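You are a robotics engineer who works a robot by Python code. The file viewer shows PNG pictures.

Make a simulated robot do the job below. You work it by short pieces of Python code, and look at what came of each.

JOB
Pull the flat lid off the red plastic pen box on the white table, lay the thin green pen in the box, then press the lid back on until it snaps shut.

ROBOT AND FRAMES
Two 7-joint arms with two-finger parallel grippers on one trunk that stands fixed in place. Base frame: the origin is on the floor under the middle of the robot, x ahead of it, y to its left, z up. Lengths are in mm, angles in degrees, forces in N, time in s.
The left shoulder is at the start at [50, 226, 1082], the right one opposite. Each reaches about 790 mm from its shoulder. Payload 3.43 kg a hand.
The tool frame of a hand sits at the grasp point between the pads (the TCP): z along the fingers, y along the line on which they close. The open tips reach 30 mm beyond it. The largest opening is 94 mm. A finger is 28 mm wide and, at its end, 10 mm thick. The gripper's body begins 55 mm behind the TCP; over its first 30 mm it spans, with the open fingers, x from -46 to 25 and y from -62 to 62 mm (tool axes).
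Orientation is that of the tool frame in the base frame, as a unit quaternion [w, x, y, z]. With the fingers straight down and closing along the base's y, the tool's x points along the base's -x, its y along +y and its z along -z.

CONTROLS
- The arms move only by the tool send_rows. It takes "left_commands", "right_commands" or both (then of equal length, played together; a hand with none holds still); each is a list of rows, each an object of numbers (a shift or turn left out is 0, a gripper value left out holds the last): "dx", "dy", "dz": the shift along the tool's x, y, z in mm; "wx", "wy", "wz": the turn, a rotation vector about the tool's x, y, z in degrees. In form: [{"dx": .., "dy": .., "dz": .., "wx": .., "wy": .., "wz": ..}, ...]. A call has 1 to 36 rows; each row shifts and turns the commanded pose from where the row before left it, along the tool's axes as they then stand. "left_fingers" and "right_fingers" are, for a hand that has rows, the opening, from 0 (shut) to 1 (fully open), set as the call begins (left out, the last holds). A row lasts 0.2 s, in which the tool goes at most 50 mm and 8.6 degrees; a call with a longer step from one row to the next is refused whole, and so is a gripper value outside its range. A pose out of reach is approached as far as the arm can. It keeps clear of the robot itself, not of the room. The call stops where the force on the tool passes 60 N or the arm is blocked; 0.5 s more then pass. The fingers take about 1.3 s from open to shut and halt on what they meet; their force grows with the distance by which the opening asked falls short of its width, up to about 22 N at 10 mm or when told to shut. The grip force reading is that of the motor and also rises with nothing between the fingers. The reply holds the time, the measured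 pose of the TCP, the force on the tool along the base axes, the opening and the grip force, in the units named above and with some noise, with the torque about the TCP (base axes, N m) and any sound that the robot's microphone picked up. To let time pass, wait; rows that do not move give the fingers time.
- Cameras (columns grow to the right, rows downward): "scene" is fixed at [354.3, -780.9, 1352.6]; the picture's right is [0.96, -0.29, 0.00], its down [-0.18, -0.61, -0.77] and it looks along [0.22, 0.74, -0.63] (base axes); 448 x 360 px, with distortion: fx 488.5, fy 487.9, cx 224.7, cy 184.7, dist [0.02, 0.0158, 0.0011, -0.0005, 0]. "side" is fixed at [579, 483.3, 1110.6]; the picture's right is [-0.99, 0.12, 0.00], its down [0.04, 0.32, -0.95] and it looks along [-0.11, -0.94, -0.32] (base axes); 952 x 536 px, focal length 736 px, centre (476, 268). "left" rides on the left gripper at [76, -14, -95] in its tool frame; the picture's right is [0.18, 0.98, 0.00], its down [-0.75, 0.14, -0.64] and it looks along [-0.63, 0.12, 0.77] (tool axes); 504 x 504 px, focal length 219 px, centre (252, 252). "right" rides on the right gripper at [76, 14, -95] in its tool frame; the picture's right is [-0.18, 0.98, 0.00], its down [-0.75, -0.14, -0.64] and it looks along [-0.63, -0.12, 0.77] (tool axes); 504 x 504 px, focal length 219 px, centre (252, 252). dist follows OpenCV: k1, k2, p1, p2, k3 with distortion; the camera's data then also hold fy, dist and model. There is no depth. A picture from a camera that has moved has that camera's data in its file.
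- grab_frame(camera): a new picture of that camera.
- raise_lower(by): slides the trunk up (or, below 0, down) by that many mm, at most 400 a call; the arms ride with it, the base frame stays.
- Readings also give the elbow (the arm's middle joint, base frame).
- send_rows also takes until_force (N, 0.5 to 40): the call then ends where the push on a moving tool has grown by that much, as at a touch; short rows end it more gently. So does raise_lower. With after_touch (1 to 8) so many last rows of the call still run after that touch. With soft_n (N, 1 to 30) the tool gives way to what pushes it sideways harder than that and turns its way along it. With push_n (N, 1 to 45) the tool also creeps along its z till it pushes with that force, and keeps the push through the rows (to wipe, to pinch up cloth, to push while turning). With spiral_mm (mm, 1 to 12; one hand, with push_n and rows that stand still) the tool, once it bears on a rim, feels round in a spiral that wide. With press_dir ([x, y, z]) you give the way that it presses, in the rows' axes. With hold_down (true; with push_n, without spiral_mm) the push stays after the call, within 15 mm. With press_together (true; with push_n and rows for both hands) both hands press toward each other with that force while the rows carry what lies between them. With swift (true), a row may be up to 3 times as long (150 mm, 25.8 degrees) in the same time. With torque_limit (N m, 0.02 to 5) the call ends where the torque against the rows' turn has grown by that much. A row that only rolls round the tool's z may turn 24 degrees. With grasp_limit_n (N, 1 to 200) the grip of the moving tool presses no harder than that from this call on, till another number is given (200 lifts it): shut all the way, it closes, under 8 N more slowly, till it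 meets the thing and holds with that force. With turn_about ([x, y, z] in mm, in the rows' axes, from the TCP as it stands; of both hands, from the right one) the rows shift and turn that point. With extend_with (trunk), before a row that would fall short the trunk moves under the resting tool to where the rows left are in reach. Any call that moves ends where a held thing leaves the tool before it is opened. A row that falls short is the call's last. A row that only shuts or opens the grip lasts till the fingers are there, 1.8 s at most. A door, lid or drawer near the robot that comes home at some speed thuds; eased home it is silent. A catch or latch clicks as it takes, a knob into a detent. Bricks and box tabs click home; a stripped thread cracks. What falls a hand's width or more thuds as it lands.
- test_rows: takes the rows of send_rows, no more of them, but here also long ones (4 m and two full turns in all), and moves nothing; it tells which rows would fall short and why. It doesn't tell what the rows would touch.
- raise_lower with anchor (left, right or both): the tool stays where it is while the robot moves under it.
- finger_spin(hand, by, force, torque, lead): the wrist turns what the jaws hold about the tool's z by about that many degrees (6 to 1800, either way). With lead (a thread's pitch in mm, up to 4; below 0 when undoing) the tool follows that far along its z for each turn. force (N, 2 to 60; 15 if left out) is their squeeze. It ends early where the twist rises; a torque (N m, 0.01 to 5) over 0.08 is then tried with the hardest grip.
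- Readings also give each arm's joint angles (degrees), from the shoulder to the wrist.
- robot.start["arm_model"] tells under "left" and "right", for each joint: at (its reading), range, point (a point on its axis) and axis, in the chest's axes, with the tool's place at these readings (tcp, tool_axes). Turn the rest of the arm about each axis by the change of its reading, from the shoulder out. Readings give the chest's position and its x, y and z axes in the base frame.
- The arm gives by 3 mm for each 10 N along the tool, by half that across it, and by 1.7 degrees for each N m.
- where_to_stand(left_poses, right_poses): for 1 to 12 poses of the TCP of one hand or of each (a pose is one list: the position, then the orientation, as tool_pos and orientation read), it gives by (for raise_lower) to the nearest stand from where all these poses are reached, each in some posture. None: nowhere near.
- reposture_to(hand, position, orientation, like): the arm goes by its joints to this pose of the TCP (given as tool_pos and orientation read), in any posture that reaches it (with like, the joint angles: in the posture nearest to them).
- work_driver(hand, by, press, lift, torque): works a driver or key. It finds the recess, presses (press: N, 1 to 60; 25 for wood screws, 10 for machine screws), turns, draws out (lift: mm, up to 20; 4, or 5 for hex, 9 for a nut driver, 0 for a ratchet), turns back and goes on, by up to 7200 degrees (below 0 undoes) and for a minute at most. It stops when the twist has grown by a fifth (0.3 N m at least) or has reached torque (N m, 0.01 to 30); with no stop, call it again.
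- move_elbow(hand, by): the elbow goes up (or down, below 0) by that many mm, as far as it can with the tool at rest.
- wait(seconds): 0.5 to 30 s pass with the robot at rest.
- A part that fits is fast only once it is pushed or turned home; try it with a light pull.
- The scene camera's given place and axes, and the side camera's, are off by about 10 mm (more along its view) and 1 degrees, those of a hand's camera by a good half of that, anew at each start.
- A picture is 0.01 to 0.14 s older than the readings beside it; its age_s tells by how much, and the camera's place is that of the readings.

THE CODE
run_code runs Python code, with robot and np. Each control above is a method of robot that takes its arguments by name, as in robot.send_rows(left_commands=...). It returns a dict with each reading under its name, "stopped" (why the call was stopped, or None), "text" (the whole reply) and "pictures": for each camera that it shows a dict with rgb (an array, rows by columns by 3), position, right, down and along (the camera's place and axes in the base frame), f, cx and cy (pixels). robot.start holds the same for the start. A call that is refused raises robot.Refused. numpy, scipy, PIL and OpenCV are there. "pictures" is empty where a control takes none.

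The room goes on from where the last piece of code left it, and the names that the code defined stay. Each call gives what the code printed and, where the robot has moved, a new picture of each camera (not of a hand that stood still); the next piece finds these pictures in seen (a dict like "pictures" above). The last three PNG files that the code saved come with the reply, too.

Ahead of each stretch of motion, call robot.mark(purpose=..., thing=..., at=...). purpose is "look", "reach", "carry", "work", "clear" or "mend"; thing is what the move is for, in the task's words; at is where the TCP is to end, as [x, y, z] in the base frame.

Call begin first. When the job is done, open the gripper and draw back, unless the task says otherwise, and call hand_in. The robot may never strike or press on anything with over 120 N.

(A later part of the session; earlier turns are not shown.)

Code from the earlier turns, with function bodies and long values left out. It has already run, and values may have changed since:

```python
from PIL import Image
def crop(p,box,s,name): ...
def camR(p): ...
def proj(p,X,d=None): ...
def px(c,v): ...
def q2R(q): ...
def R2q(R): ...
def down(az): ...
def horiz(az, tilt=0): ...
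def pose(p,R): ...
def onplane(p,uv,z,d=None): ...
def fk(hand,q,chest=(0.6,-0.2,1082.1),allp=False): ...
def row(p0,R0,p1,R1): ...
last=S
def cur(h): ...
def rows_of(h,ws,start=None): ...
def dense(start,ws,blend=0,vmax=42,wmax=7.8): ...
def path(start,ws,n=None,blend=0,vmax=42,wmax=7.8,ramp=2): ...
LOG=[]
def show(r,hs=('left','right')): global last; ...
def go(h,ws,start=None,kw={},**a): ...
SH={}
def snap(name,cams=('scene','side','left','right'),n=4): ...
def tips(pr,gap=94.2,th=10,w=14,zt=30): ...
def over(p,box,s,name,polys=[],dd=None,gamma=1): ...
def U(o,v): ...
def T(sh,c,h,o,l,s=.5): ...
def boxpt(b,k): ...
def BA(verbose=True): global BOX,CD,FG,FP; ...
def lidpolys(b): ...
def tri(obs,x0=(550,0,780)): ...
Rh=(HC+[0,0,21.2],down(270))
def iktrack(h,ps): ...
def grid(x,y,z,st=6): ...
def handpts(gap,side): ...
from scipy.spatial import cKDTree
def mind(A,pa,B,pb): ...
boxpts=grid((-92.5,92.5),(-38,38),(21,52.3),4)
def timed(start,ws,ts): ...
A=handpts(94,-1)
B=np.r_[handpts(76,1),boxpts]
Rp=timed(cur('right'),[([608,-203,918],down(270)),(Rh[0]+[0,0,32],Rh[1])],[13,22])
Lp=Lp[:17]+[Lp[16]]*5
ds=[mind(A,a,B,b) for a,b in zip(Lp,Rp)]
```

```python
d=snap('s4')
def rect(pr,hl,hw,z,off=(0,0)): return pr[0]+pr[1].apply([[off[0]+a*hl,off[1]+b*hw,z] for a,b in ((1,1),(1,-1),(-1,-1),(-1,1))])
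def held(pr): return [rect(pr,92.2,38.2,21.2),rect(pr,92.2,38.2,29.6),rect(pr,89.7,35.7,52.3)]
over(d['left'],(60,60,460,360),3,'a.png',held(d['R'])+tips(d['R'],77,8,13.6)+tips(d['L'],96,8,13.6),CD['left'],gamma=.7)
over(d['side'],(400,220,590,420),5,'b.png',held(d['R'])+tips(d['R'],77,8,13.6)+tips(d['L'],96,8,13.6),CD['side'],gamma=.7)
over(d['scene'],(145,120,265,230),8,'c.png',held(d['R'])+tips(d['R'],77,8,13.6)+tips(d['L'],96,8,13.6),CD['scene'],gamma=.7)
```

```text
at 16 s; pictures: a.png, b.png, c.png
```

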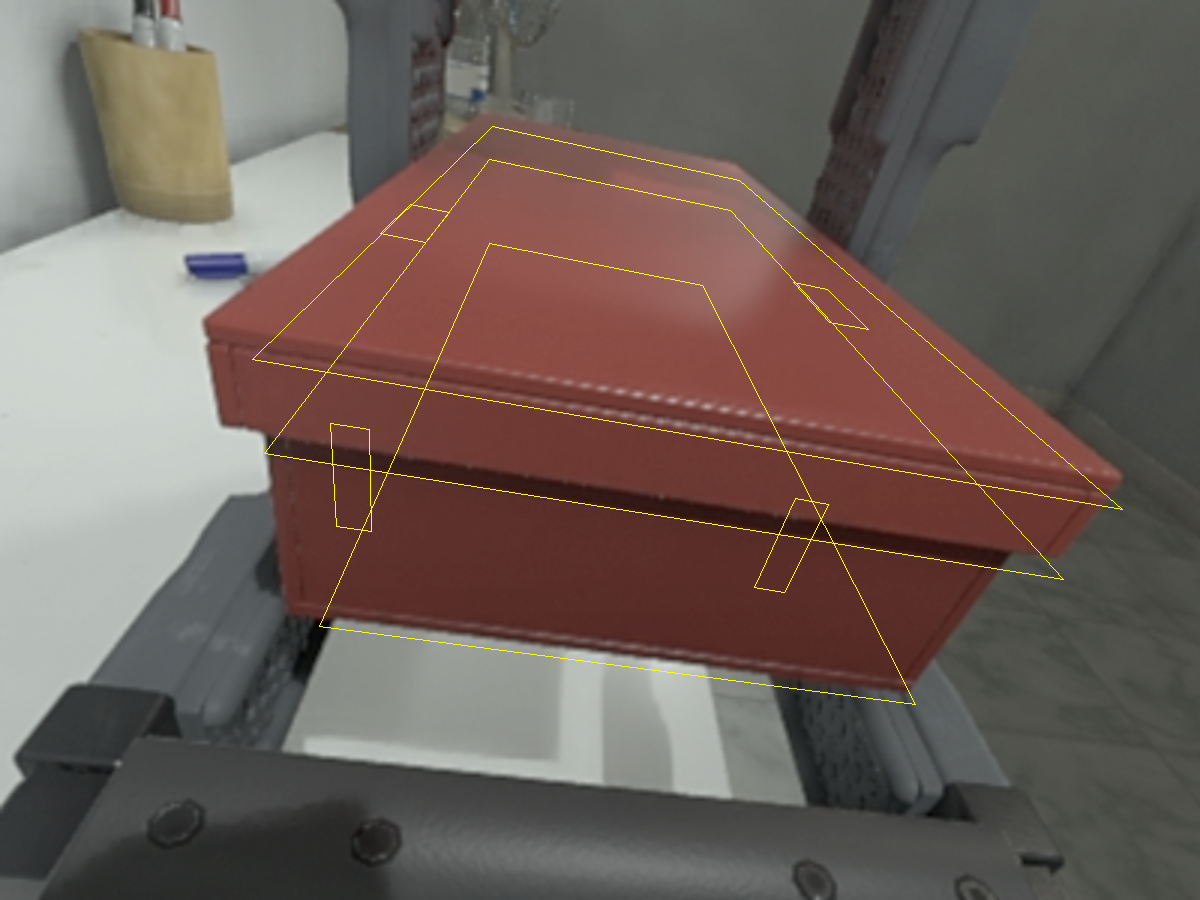

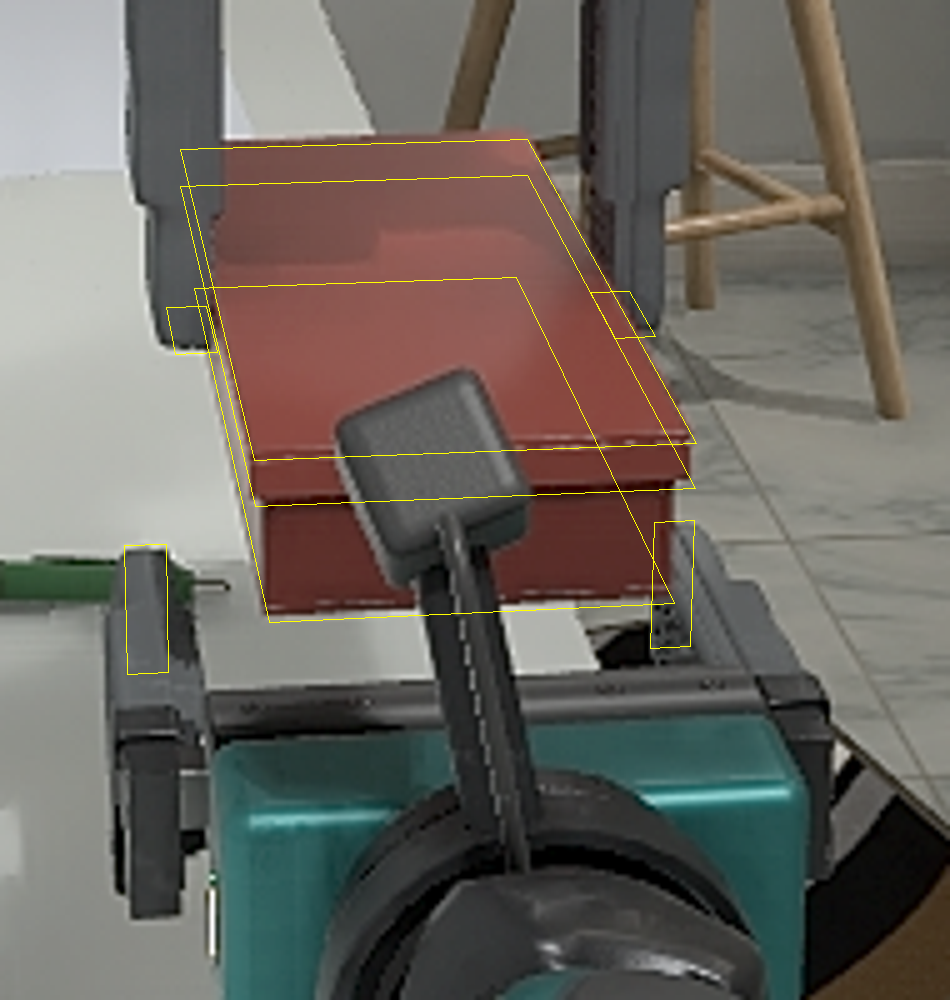

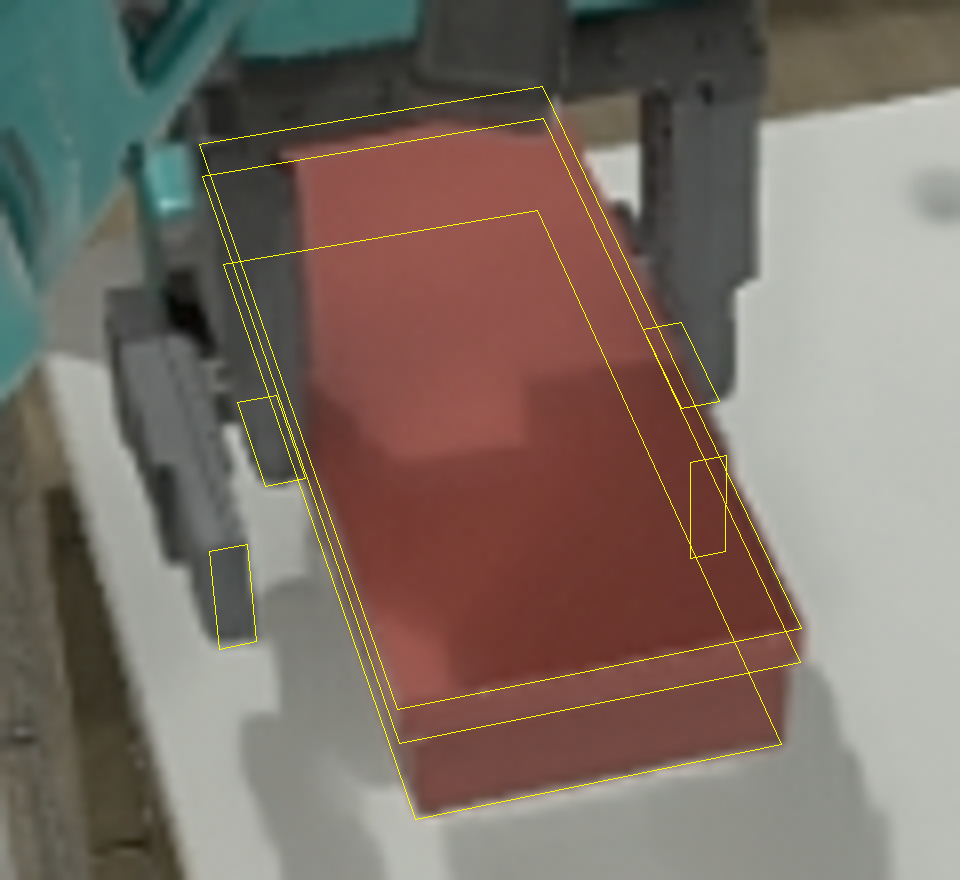

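```python
robot.mark(purpose='carry',thing='red pen box, into the left fingers',at=[494.4,-191,864.7])
go('right',[([494.4,-191,864.7],down(270))],n=5)
d=snap('s5')
over(d['left'],(60,60,460,360),3,'a.png',held(d['R'])+tips(d['R'],77,8,13.6)+tips(d['L'],96,8,13.6),CD['left'],gamma=.7)
over(d['side'],(400,240,590,420),5,'b.png',held(d['R'])+tips(d['R'],77,8,13.6)+tips(d['L'],96,8,13.6),CD['side'],gamma=.7)
```

```text
time: 17.7
left_tool_pos: [494.8, -144.5, 816.0]
left_orientation: [0.501, 0.499, -0.501, 0.499]
left_ft_force: [0.2, 0.9, -0.2]
left_ft_torque: [-0.02, -0.01, -0.01]
left_finger_gap: 94.4
left_finger_force: 0.0
left_joint angles: [42.8, 2.8, -43.1, 71.7, 109.9, -50.9, 106.2]
left_elbow: [265.6, 227.4, 767.7]
right_tool_pos: [495.3, -192.0, 866.0]
right_orientation: [0.002, -0.707, 0.707, 0.002]
right_ft_force: [0.3, -0.9, -0.6]
right_ft_torque: [-0.03, -0.02, -0.01]
right_finger_gap: 76.0
right_finger_force: 21.8
right_joint angles: [97.9, 39.6, -88.0, 89.6, 96.2, -96.9, -39.6]
right_elbow: [295.1, -405.2, 1018.9]
right joints allow a turn about the tool's z of: [210.0, -130.0]
trunk travel left (down, up): [-10.0, 257.0]
chest position: [0.4, 0.5, 981.3]
chest axes: [[1.0, 0.0, 0.0], [0.0, 1.0, 0.0001], [0.0, -0.0001, 1.0]]
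at 18 s; pictures: scene, right, side, a.png, b.png
```

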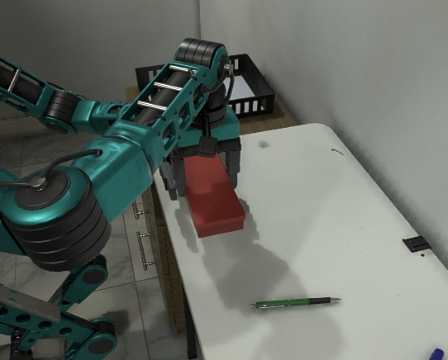

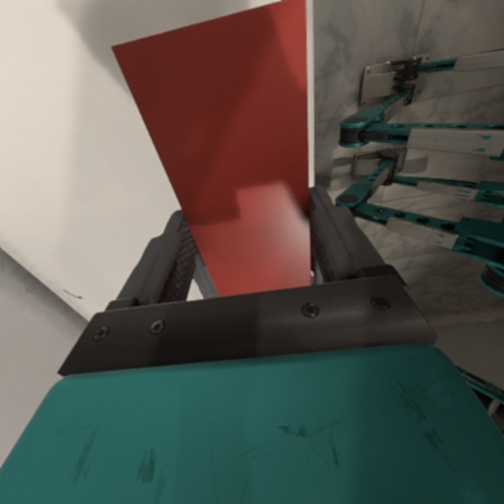

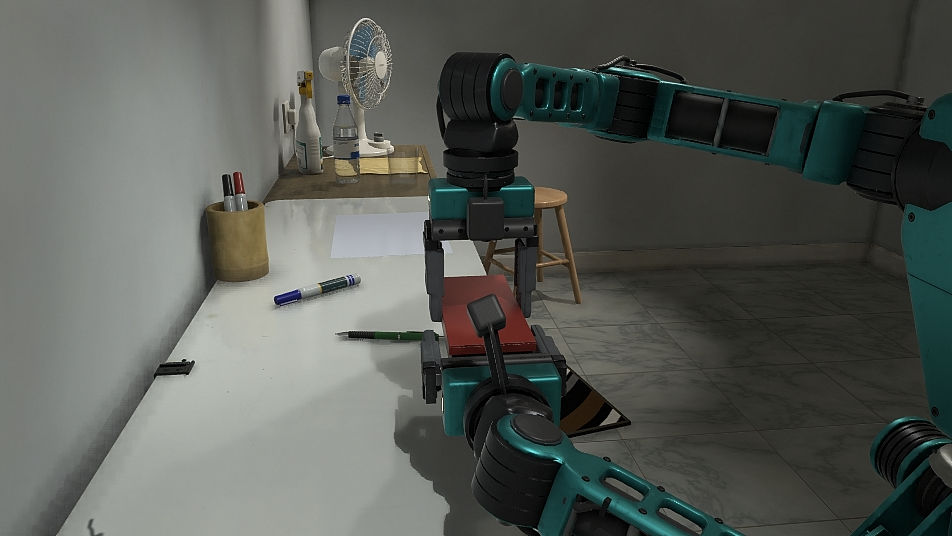

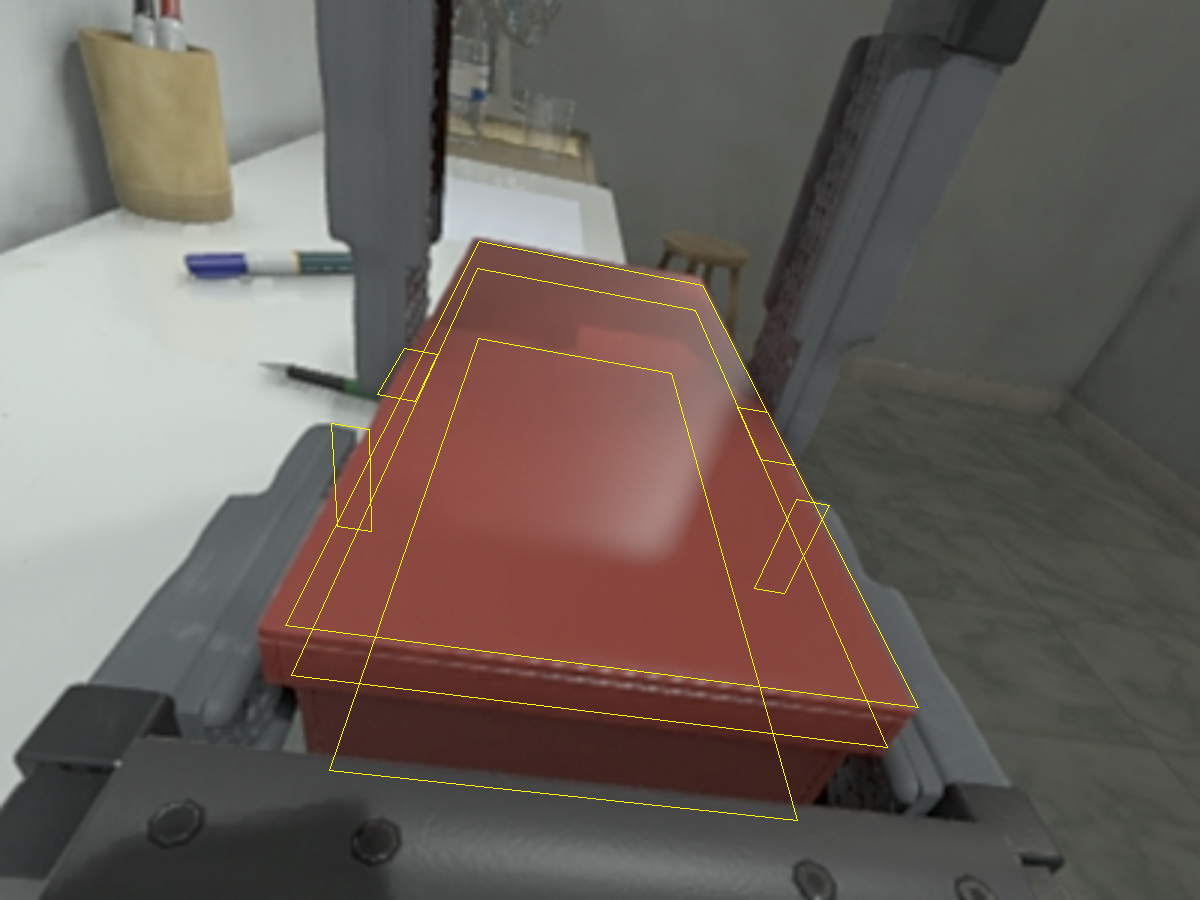

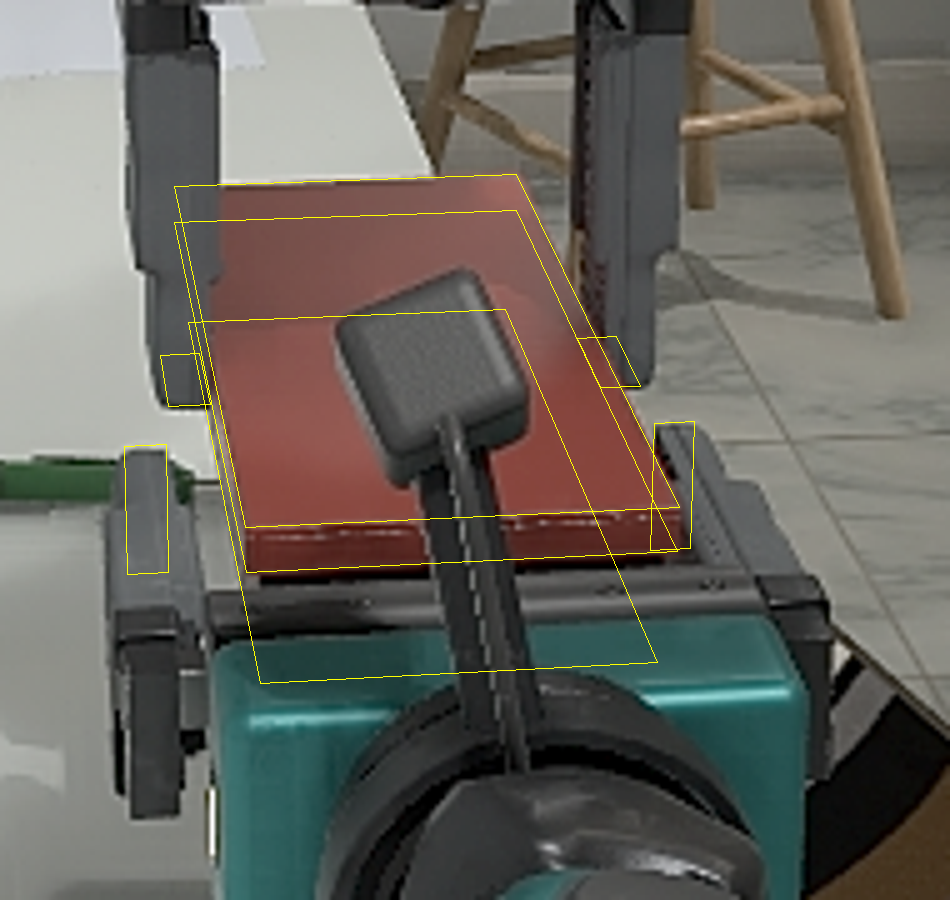

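```python
def show(r):
    global last
    last=r; LOG.append(r)
    print('\n'.join(l for l in r['text'].split('\n') if not any(k in l for k in ('elbow','chest','trunk travel','joint'))),'\nstopped:',r['stopped'])
robot.mark(purpose='reach',thing='body of the red pen box',at=[494.8,-144.5,816])
show(robot.send_rows(left_commands=[{}],left_fingers=0))
d=snap('s6')
over(d['left'],(60,60,460,360),3,'a.png',gamma=.7)
over(d['side'],(400,240,590,420),5,'b.png',gamma=.7)
```

```text
time: 18.9
left_tool_pos: [494.8, -144.3, 816.0]
left_orientation: [0.5, 0.5, -0.499, 0.5]
left_ft_force: [0.7, 0.1, -0.5]
left_mean force: [0.54, 0.1, -0.15]
left_ft_torque: [0.01, 0.04, 0.0]
left_finger_gap: 75.4
left_finger_force: 22.2
right_tool_pos: [495.1, -191.9, 866.1]
right_orientation: [0.0, 0.707, -0.707, -0.002]
right_ft_force: [-0.9, 0.6, -1.1]
right_mean force: [-0.63, 0.13, -0.51]
right_ft_torque: [-0.02, 0.06, 0.05]
right_finger_gap: 76.0
right_finger_force: 21.9 
stopped: None
at 19 s; pictures: scene, left, side, a.png, b.png
```

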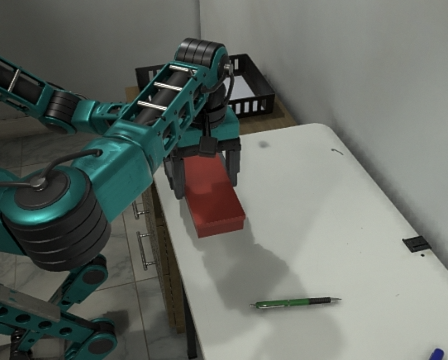

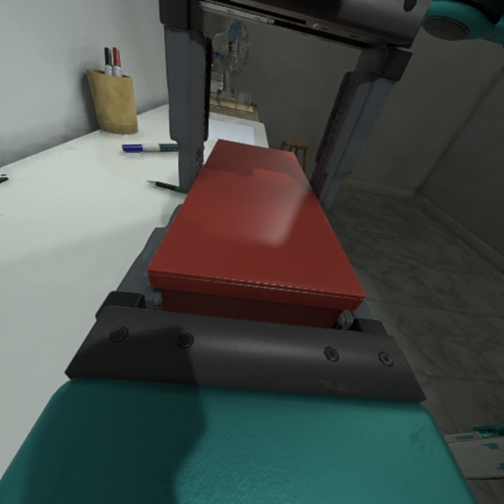

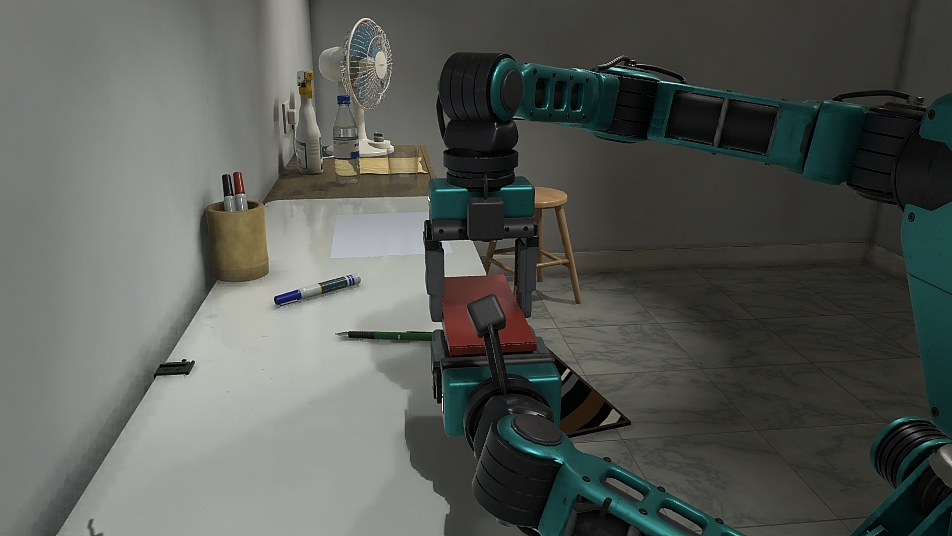

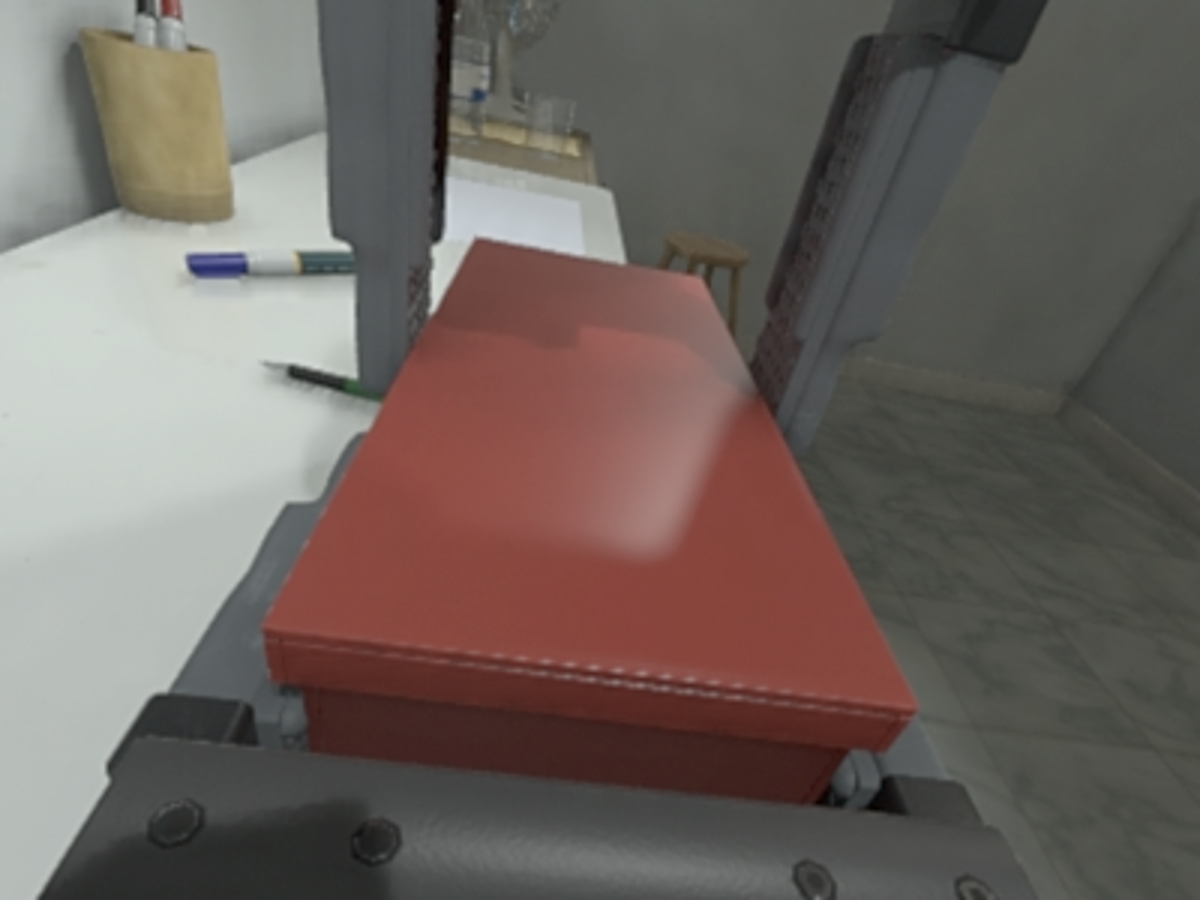

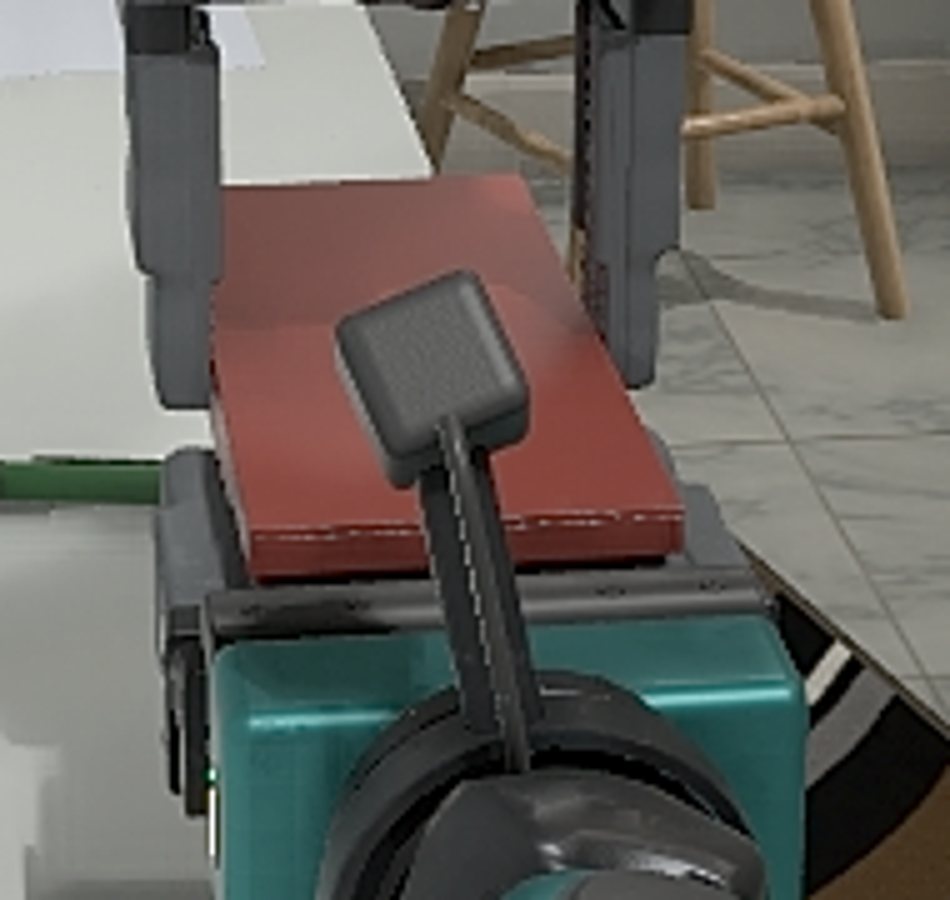

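```python
robot.mark(purpose='work',thing='pull the flat lid off the red pen box',at=[495,-192,888])
show(robot.send_rows(right_commands=[{'dz':-2}]*6+[{'dz':-5}]*2,until_force=18))
d=snap('s7')
over(d['left'],(60,60,460,360),3,'a.png',gamma=.7)
over(d['side'],(400,240,590,420),5,'b.png',gamma=.7)
```

```text
time: 20.9
left_tool_pos: [494.7, -144.2, 815.8]
left_orientation: [0.501, 0.5, -0.5, 0.499]
left_ft_force: [0.2, 0.2, -0.2]
left_ft_torque: [-0.02, -0.01, -0.03]
left_finger_gap: 75.4
left_finger_force: 22.0
right_tool_pos: [496.0, -191.6, 887.5]
right_orientation: [0.002, -0.707, 0.707, 0.001]
right_ft_force: [0.0, 0.2, -0.7]
right_ft_torque: [0.0, 0.0, 0.0]
right_finger_gap: 76.0
right_finger_force: 21.7
heard: pop 
stopped: None
at 21 s; pictures: scene, right, left, side, a.png, b.png
```

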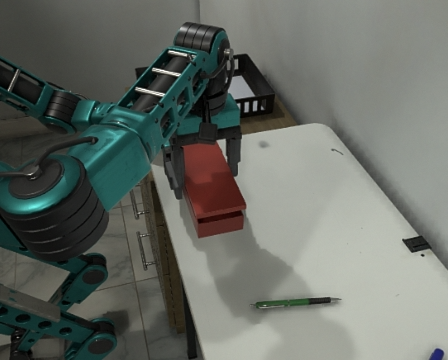

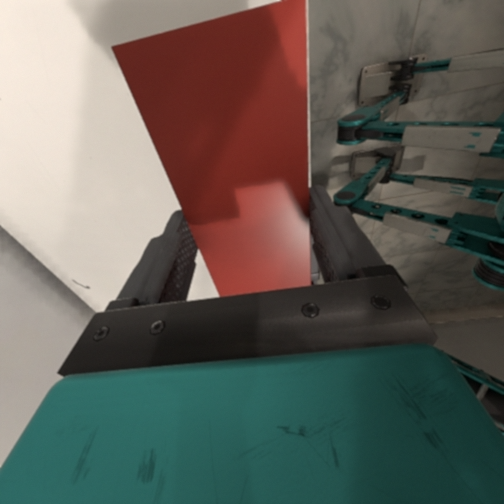

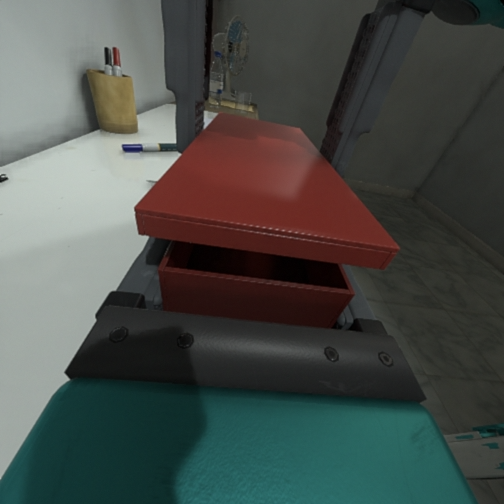

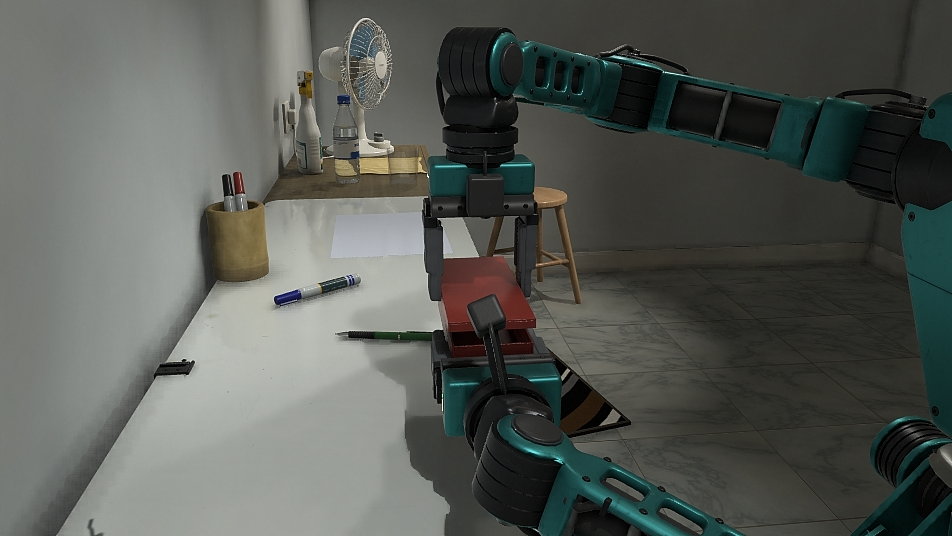

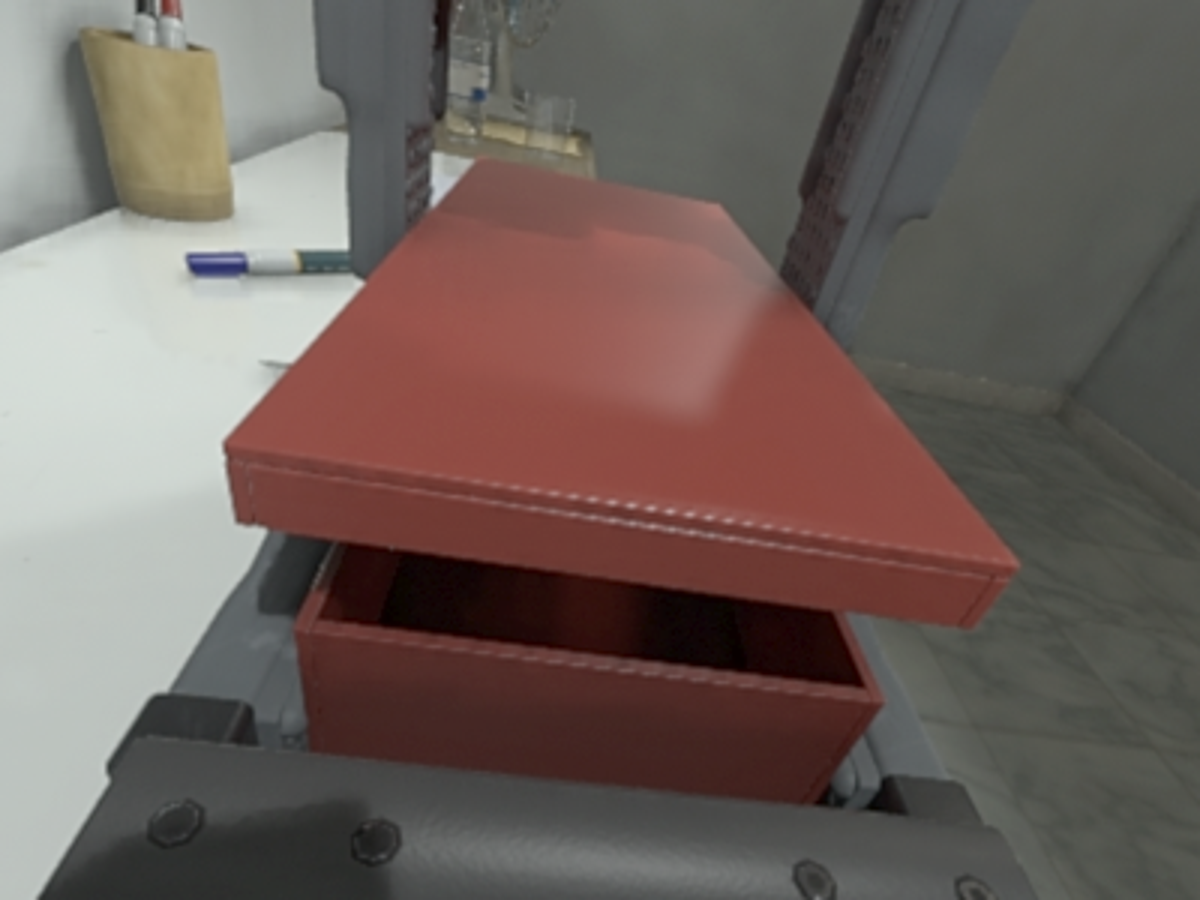

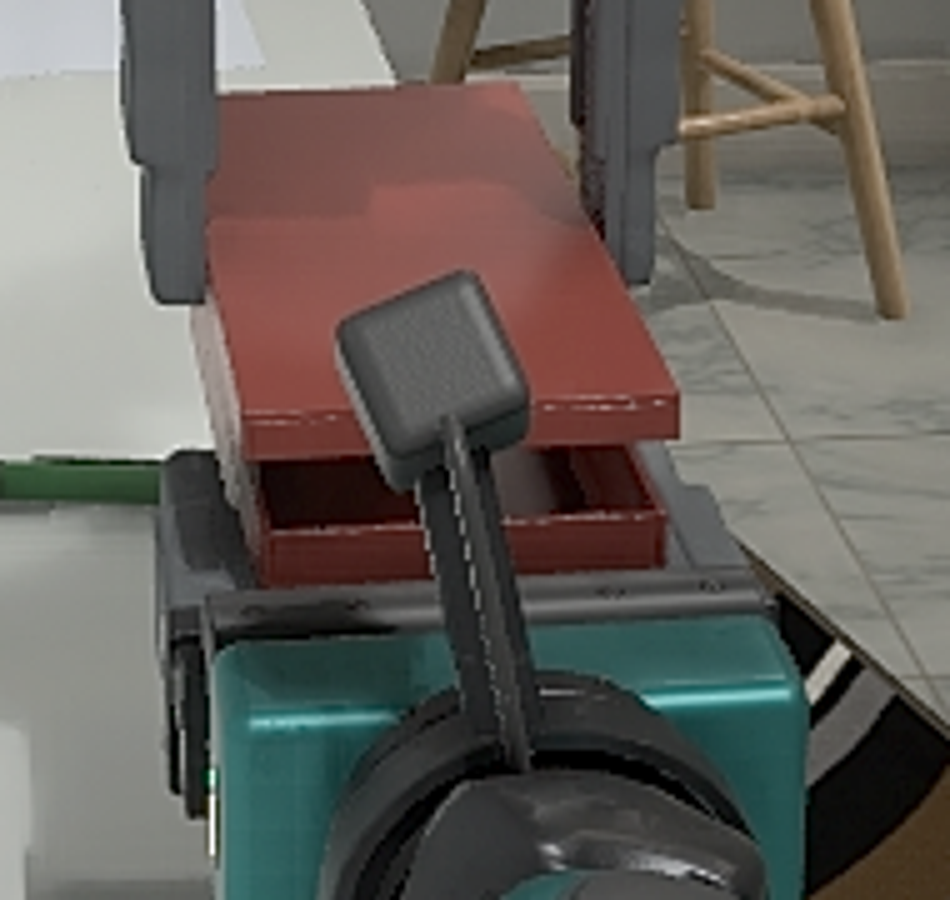

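```python
SEAT=SH['s6']['R']; LSEAT=SH['s6']['L']
basepts=LSEAT[1].inv().apply(SEAT[0]+SEAT[1].apply(grid((-90,90),(-36,36),(22.5,52.3),4))-LSEAT[0])
AL=np.r_[handpts(75.4,-1),basepts]
lidpts=grid((-92.5,92.5),(-38,38),(21,30),4)
ws=[([622,-240,893],down(270)),([618,-245,768],down(270))]
Rp=path(cur('right'),ws,blend=.55,vmax=36)
ds=[mind(AL,cur('left'),np.r_[handpts(76,1),lidpts],b) for b in path(cur('right'),ws,blend=.55,vmax=36,n=25)]; print(np.round(ds),len(Rp))
if min(ds)>9:
    robot.mark(purpose='carry',thing='flat lid, to the table',at=[618,-245,759.5])
    show(robot.send_rows(right_commands=rows_of('right',Rp)))
    show(robot.send_rows(right_commands=[{'dz':3}]+[{'dz':1.5}]*6,until_force=2.5))
```

```text
[14. 14. 15. 15. 16. 16. 17. 17. 18. 22. 28. 34. 38. 37. 36. 35. 35. 35. 35. 35. 29. 25. 25. 24. 24.] 10
time: 23.2
left_tool_pos: [494.8, -144.2, 816.0]
left_orientation: [0.501, 0.5, -0.5, 0.499]
left_ft_force: [0.3, 0.1, 0.2]
left_ft_torque: [0.0, 0.01, 0.01]
left_finger_gap: 75.4
left_finger_force: 21.8
right_tool_pos: [618.1, -245.6, 768.2]
right_orientation: [-0.001, -0.707, 0.708, -0.002]
right_ft_force: [0.4, -0.2, -0.6]
right_ft_torque: [-0.04, -0.03, -0.02]
right_finger_gap: 76.0
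right_finger_force: 22.1 
stopped: None
time: 25.1
left_tool_pos: [494.7, -144.3, 815.9]
left_orientation: [0.5, 0.501, -0.499, 0.5]
left_ft_force: [0.8, -0.6, -1.1]
left_ft_torque: [0.06, 0.0, 0.0]
left_finger_gap: 75.4
left_finger_force: 21.7
right_tool_pos: [617.4, -246.3, 759.8]
right_orientation: [-0.001, -0.707, 0.708, -0.002]
right_ft_force: [-0.5, -0.4, 0.9]
right_ft_torque: [0.02, 0.01, 0.0]
right_finger_gap: 76.0
right_finger_force: 21.9
stopped in row 7 (right hand): the force on the tool changed by as much as was asked; the commanded pose now lies on the row's line, as far along as the tool got 
stopped: stopped in row 7 (right hand): the force on the tool changed by as much as was asked; the commanded pose now lies on the row's line, as far along as the tool got
at 25 s; pictures: scene, right, side
```

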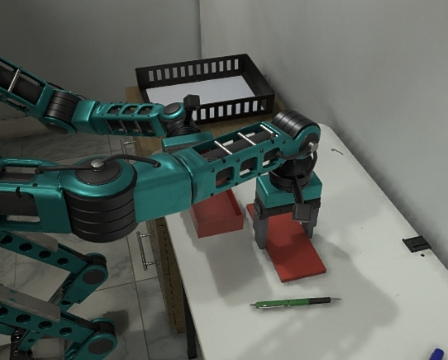

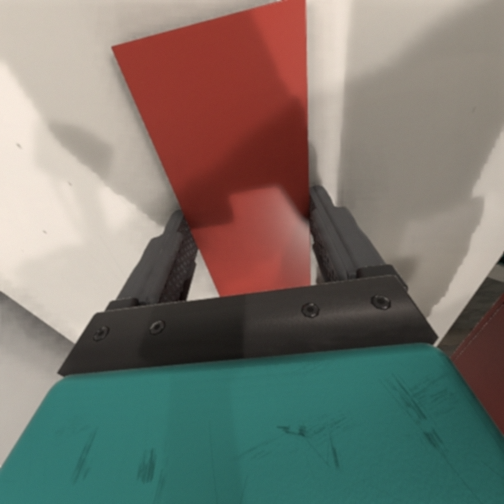

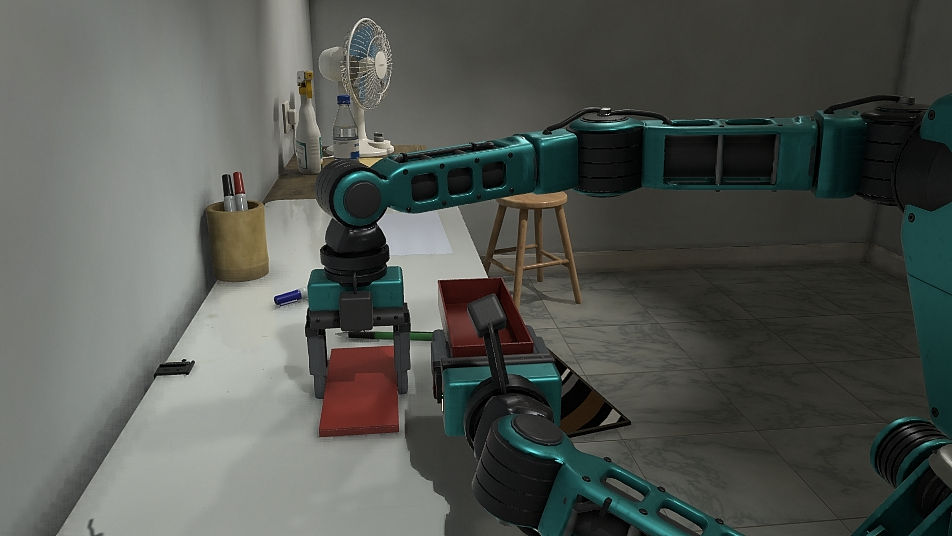

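```python
d=snap('s8'); LID=cur('right')
up=(LID[0]+[0,0,24],LID[1])
ws=[([606,-335,800],down(215)),([584.8,-381,790],down(168.8))]
ds=[mind(AL,cur('left'),handpts(88,1),b) for b in path(up,ws,blend=1.5,n=25)]; print(np.round(ds))
print(mind(AL,cur('left'),handpts(32,1),(np.array([584.8,-381,761]),down(168.8))))
if min(ds)>12:
    robot.mark(purpose='clear',thing='flat lid',at=[float(v) for v in up[0]])
    show(robot.send_rows(right_commands=[{}],right_fingers=0.95))
    show(robot.send_rows(right_commands=[{'dz':-10},{'dz':-14}]))
    d=snap('s9')
    robot.mark(purpose='reach',thing='thin green pen',at=[584.8,-381,761.3])
    go('right',ws,blend=1.5,kw=dict(right_fingers=0.34))
    d=snap('s10')
    pen=[FP[k][None] for k in FP]
    over(d['right'],(130,20,380,320),3,'a.png',pen+tips(d['R'],last['right_finger_gap']+1,8,13.6),CD['right'],gamma=.8)
    over(d['scene'],(235,240,355,330),8,'b.png',pen+tips(d['R'],last['right_finger_gap']+1,8,13.6),CD['scene'],gamma=.8)
```

```text
[23. 21. 18. 16. 15. 14. 14. 14. 15. 17. 19. 21. 23. 24. 26. 28. 30. 32. 35. 37. 41. 44. 48. 52. 53.]
46.44360113363344
time: 25.8
left_tool_pos: [494.7, -144.3, 816.0]
left_orientation: [0.5, 0.5, -0.5, 0.5]
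left_ft_force: [0.2, 0.1, -0.7]
left_mean force: [0.1, 0.16, -0.39]
left_ft_torque: [0.06, -0.01, 0.01]
left_finger_gap: 75.4
left_finger_force: 21.9
right_tool_pos: [617.4, -246.3, 759.8]
right_orientation: [-0.001, -0.707, 0.708, -0.002]
right_ft_force: [0.2, 0.4, 0.3]
right_mean force: [-0.34, 0.12, 0.08]
right_ft_torque: [-0.05, -0.01, 0.03]
right_finger_gap: 89.1
right_finger_force: 0.0 
stopped: None
time: 26.6
left_tool_pos: [494.7, -144.2, 816.0]
left_orientation: [0.501, 0.5, -0.499, 0.499]
left_ft_force: [-0.3, -1.1, -1.1]
left_ft_torque: [0.06, 0.03, -0.01]
left_finger_gap: 75.4
left_finger_force: 21.8
right_tool_pos: [616.8, -245.8, 783.8]
right_orientation: [-0.001, -0.707, 0.708, -0.002]
right_ft_force: [-0.4, 0.3, 1.2]
right_ft_torque: [0.01, -0.03, 0.01]
right_finger_gap: 89.1
right_finger_force: 0.0 
stopped: None
time: 30.0
left_tool_pos: [494.7, -144.3, 815.9]
left_orientation: [0.5, 0.5, -0.5, 0.5]
left_ft_force: [0.0, -0.8, -0.6]
left_ft_torque: [-0.03, 0.01, 0.0]
left_finger_gap: 75.4
left_finger_force: 22.0
right_tool_pos: [585.5, -379.1, 789.9]
right_orientation: [0.0, 0.098, 0.995, -0.001]
right_ft_force: [1.1, 0.2, -0.5]
right_ft_torque: [-0.01, -0.02, -0.01]
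right_finger_gap: 31.9
right_finger_force: 0.1 
stopped: None
at 30 s; pictures: scene, right, left, side, a.png, b.png
```

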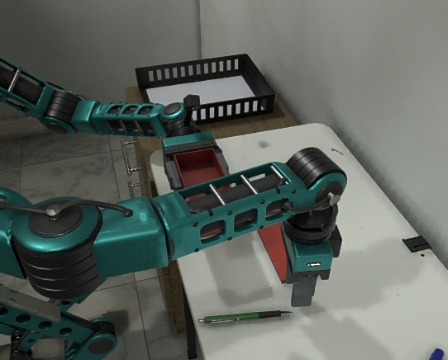

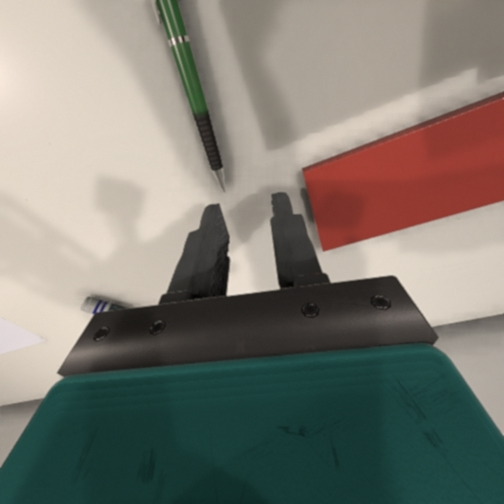

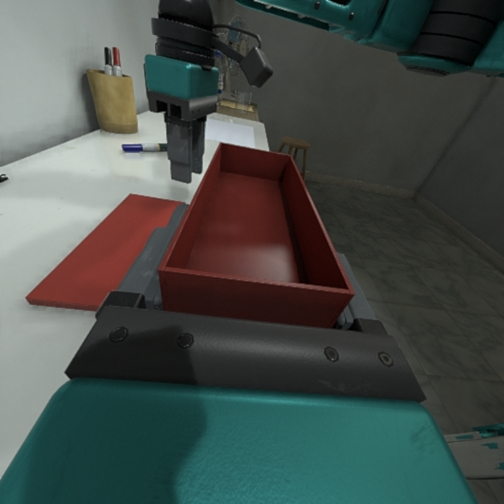

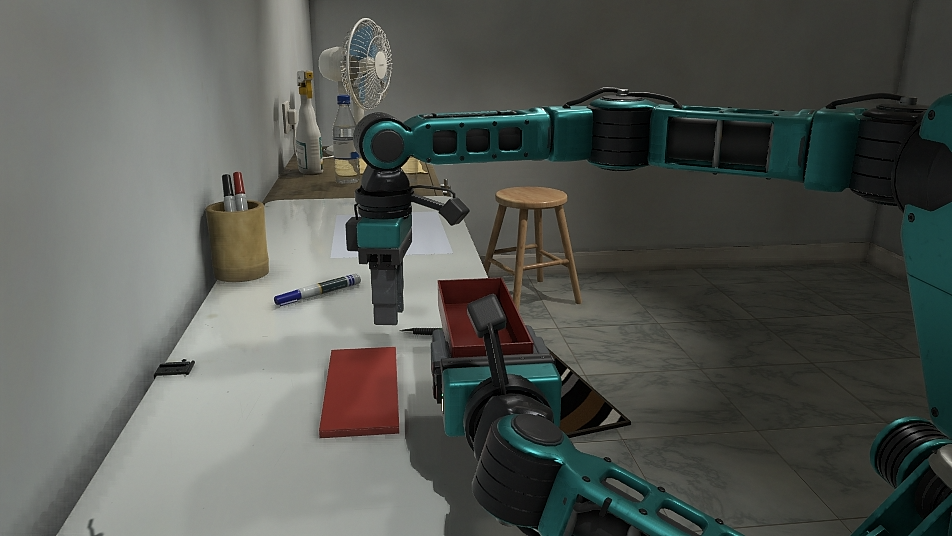

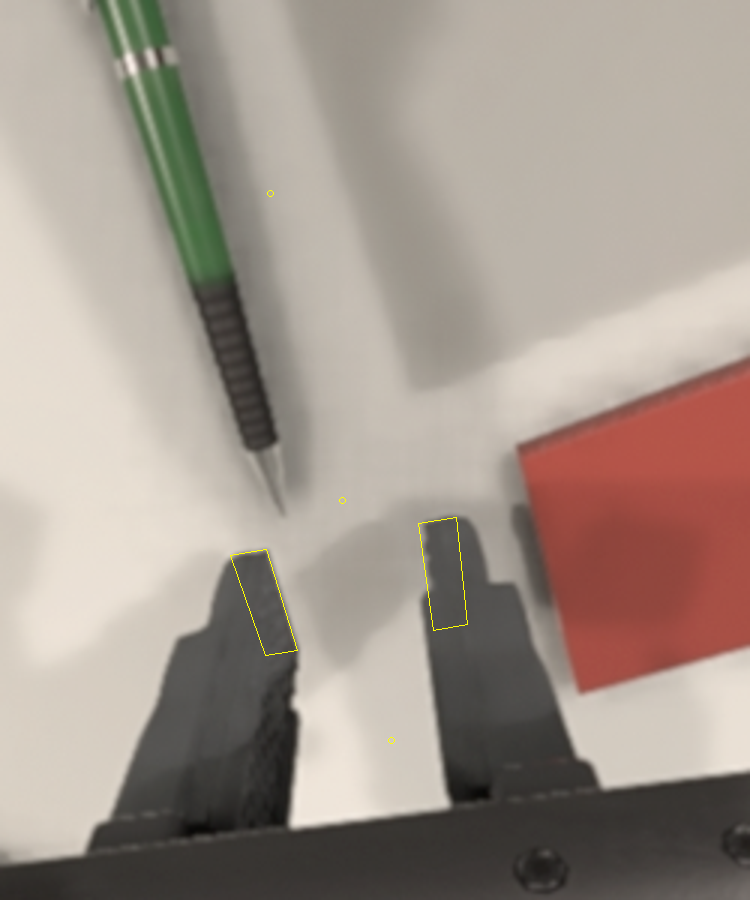

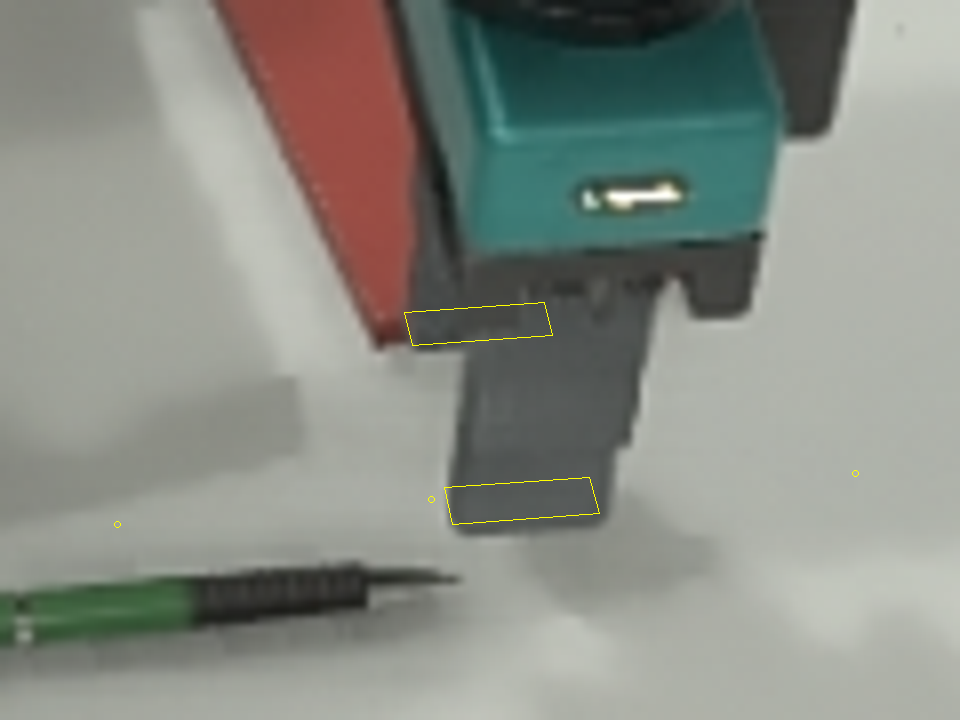

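```python
d=snap('s11')
ims=[Image.fromarray(SH[s]['scene']['rgb']).crop((180,230,370,345)).resize((570,345),Image.BICUBIC) for s in ('s8','s9','s10','s11')]
W=Image.new('RGB',(1140,690)); [W.paste(im,((i%2)*570,(i//2)*345)) for i,im in enumerate(ims)]; W.save('a.png')
over(d['scene'],(185,290,305,340),10,'b.png')
over(d['right'],(120,0,300,220),4,'c.png')
o=(130,20,3)
for n,v in dict(tip=(285,517),ring=(146,62)).items(): print(n,onplane(d['right'],U(o,v),735,CD['right']))
```

```text
tip [ 573.15 -392.94  735.  ]
ring [ 491.24 -378.65  735.  ]
at 30 s; pictures: a.png, b.png, c.png
```

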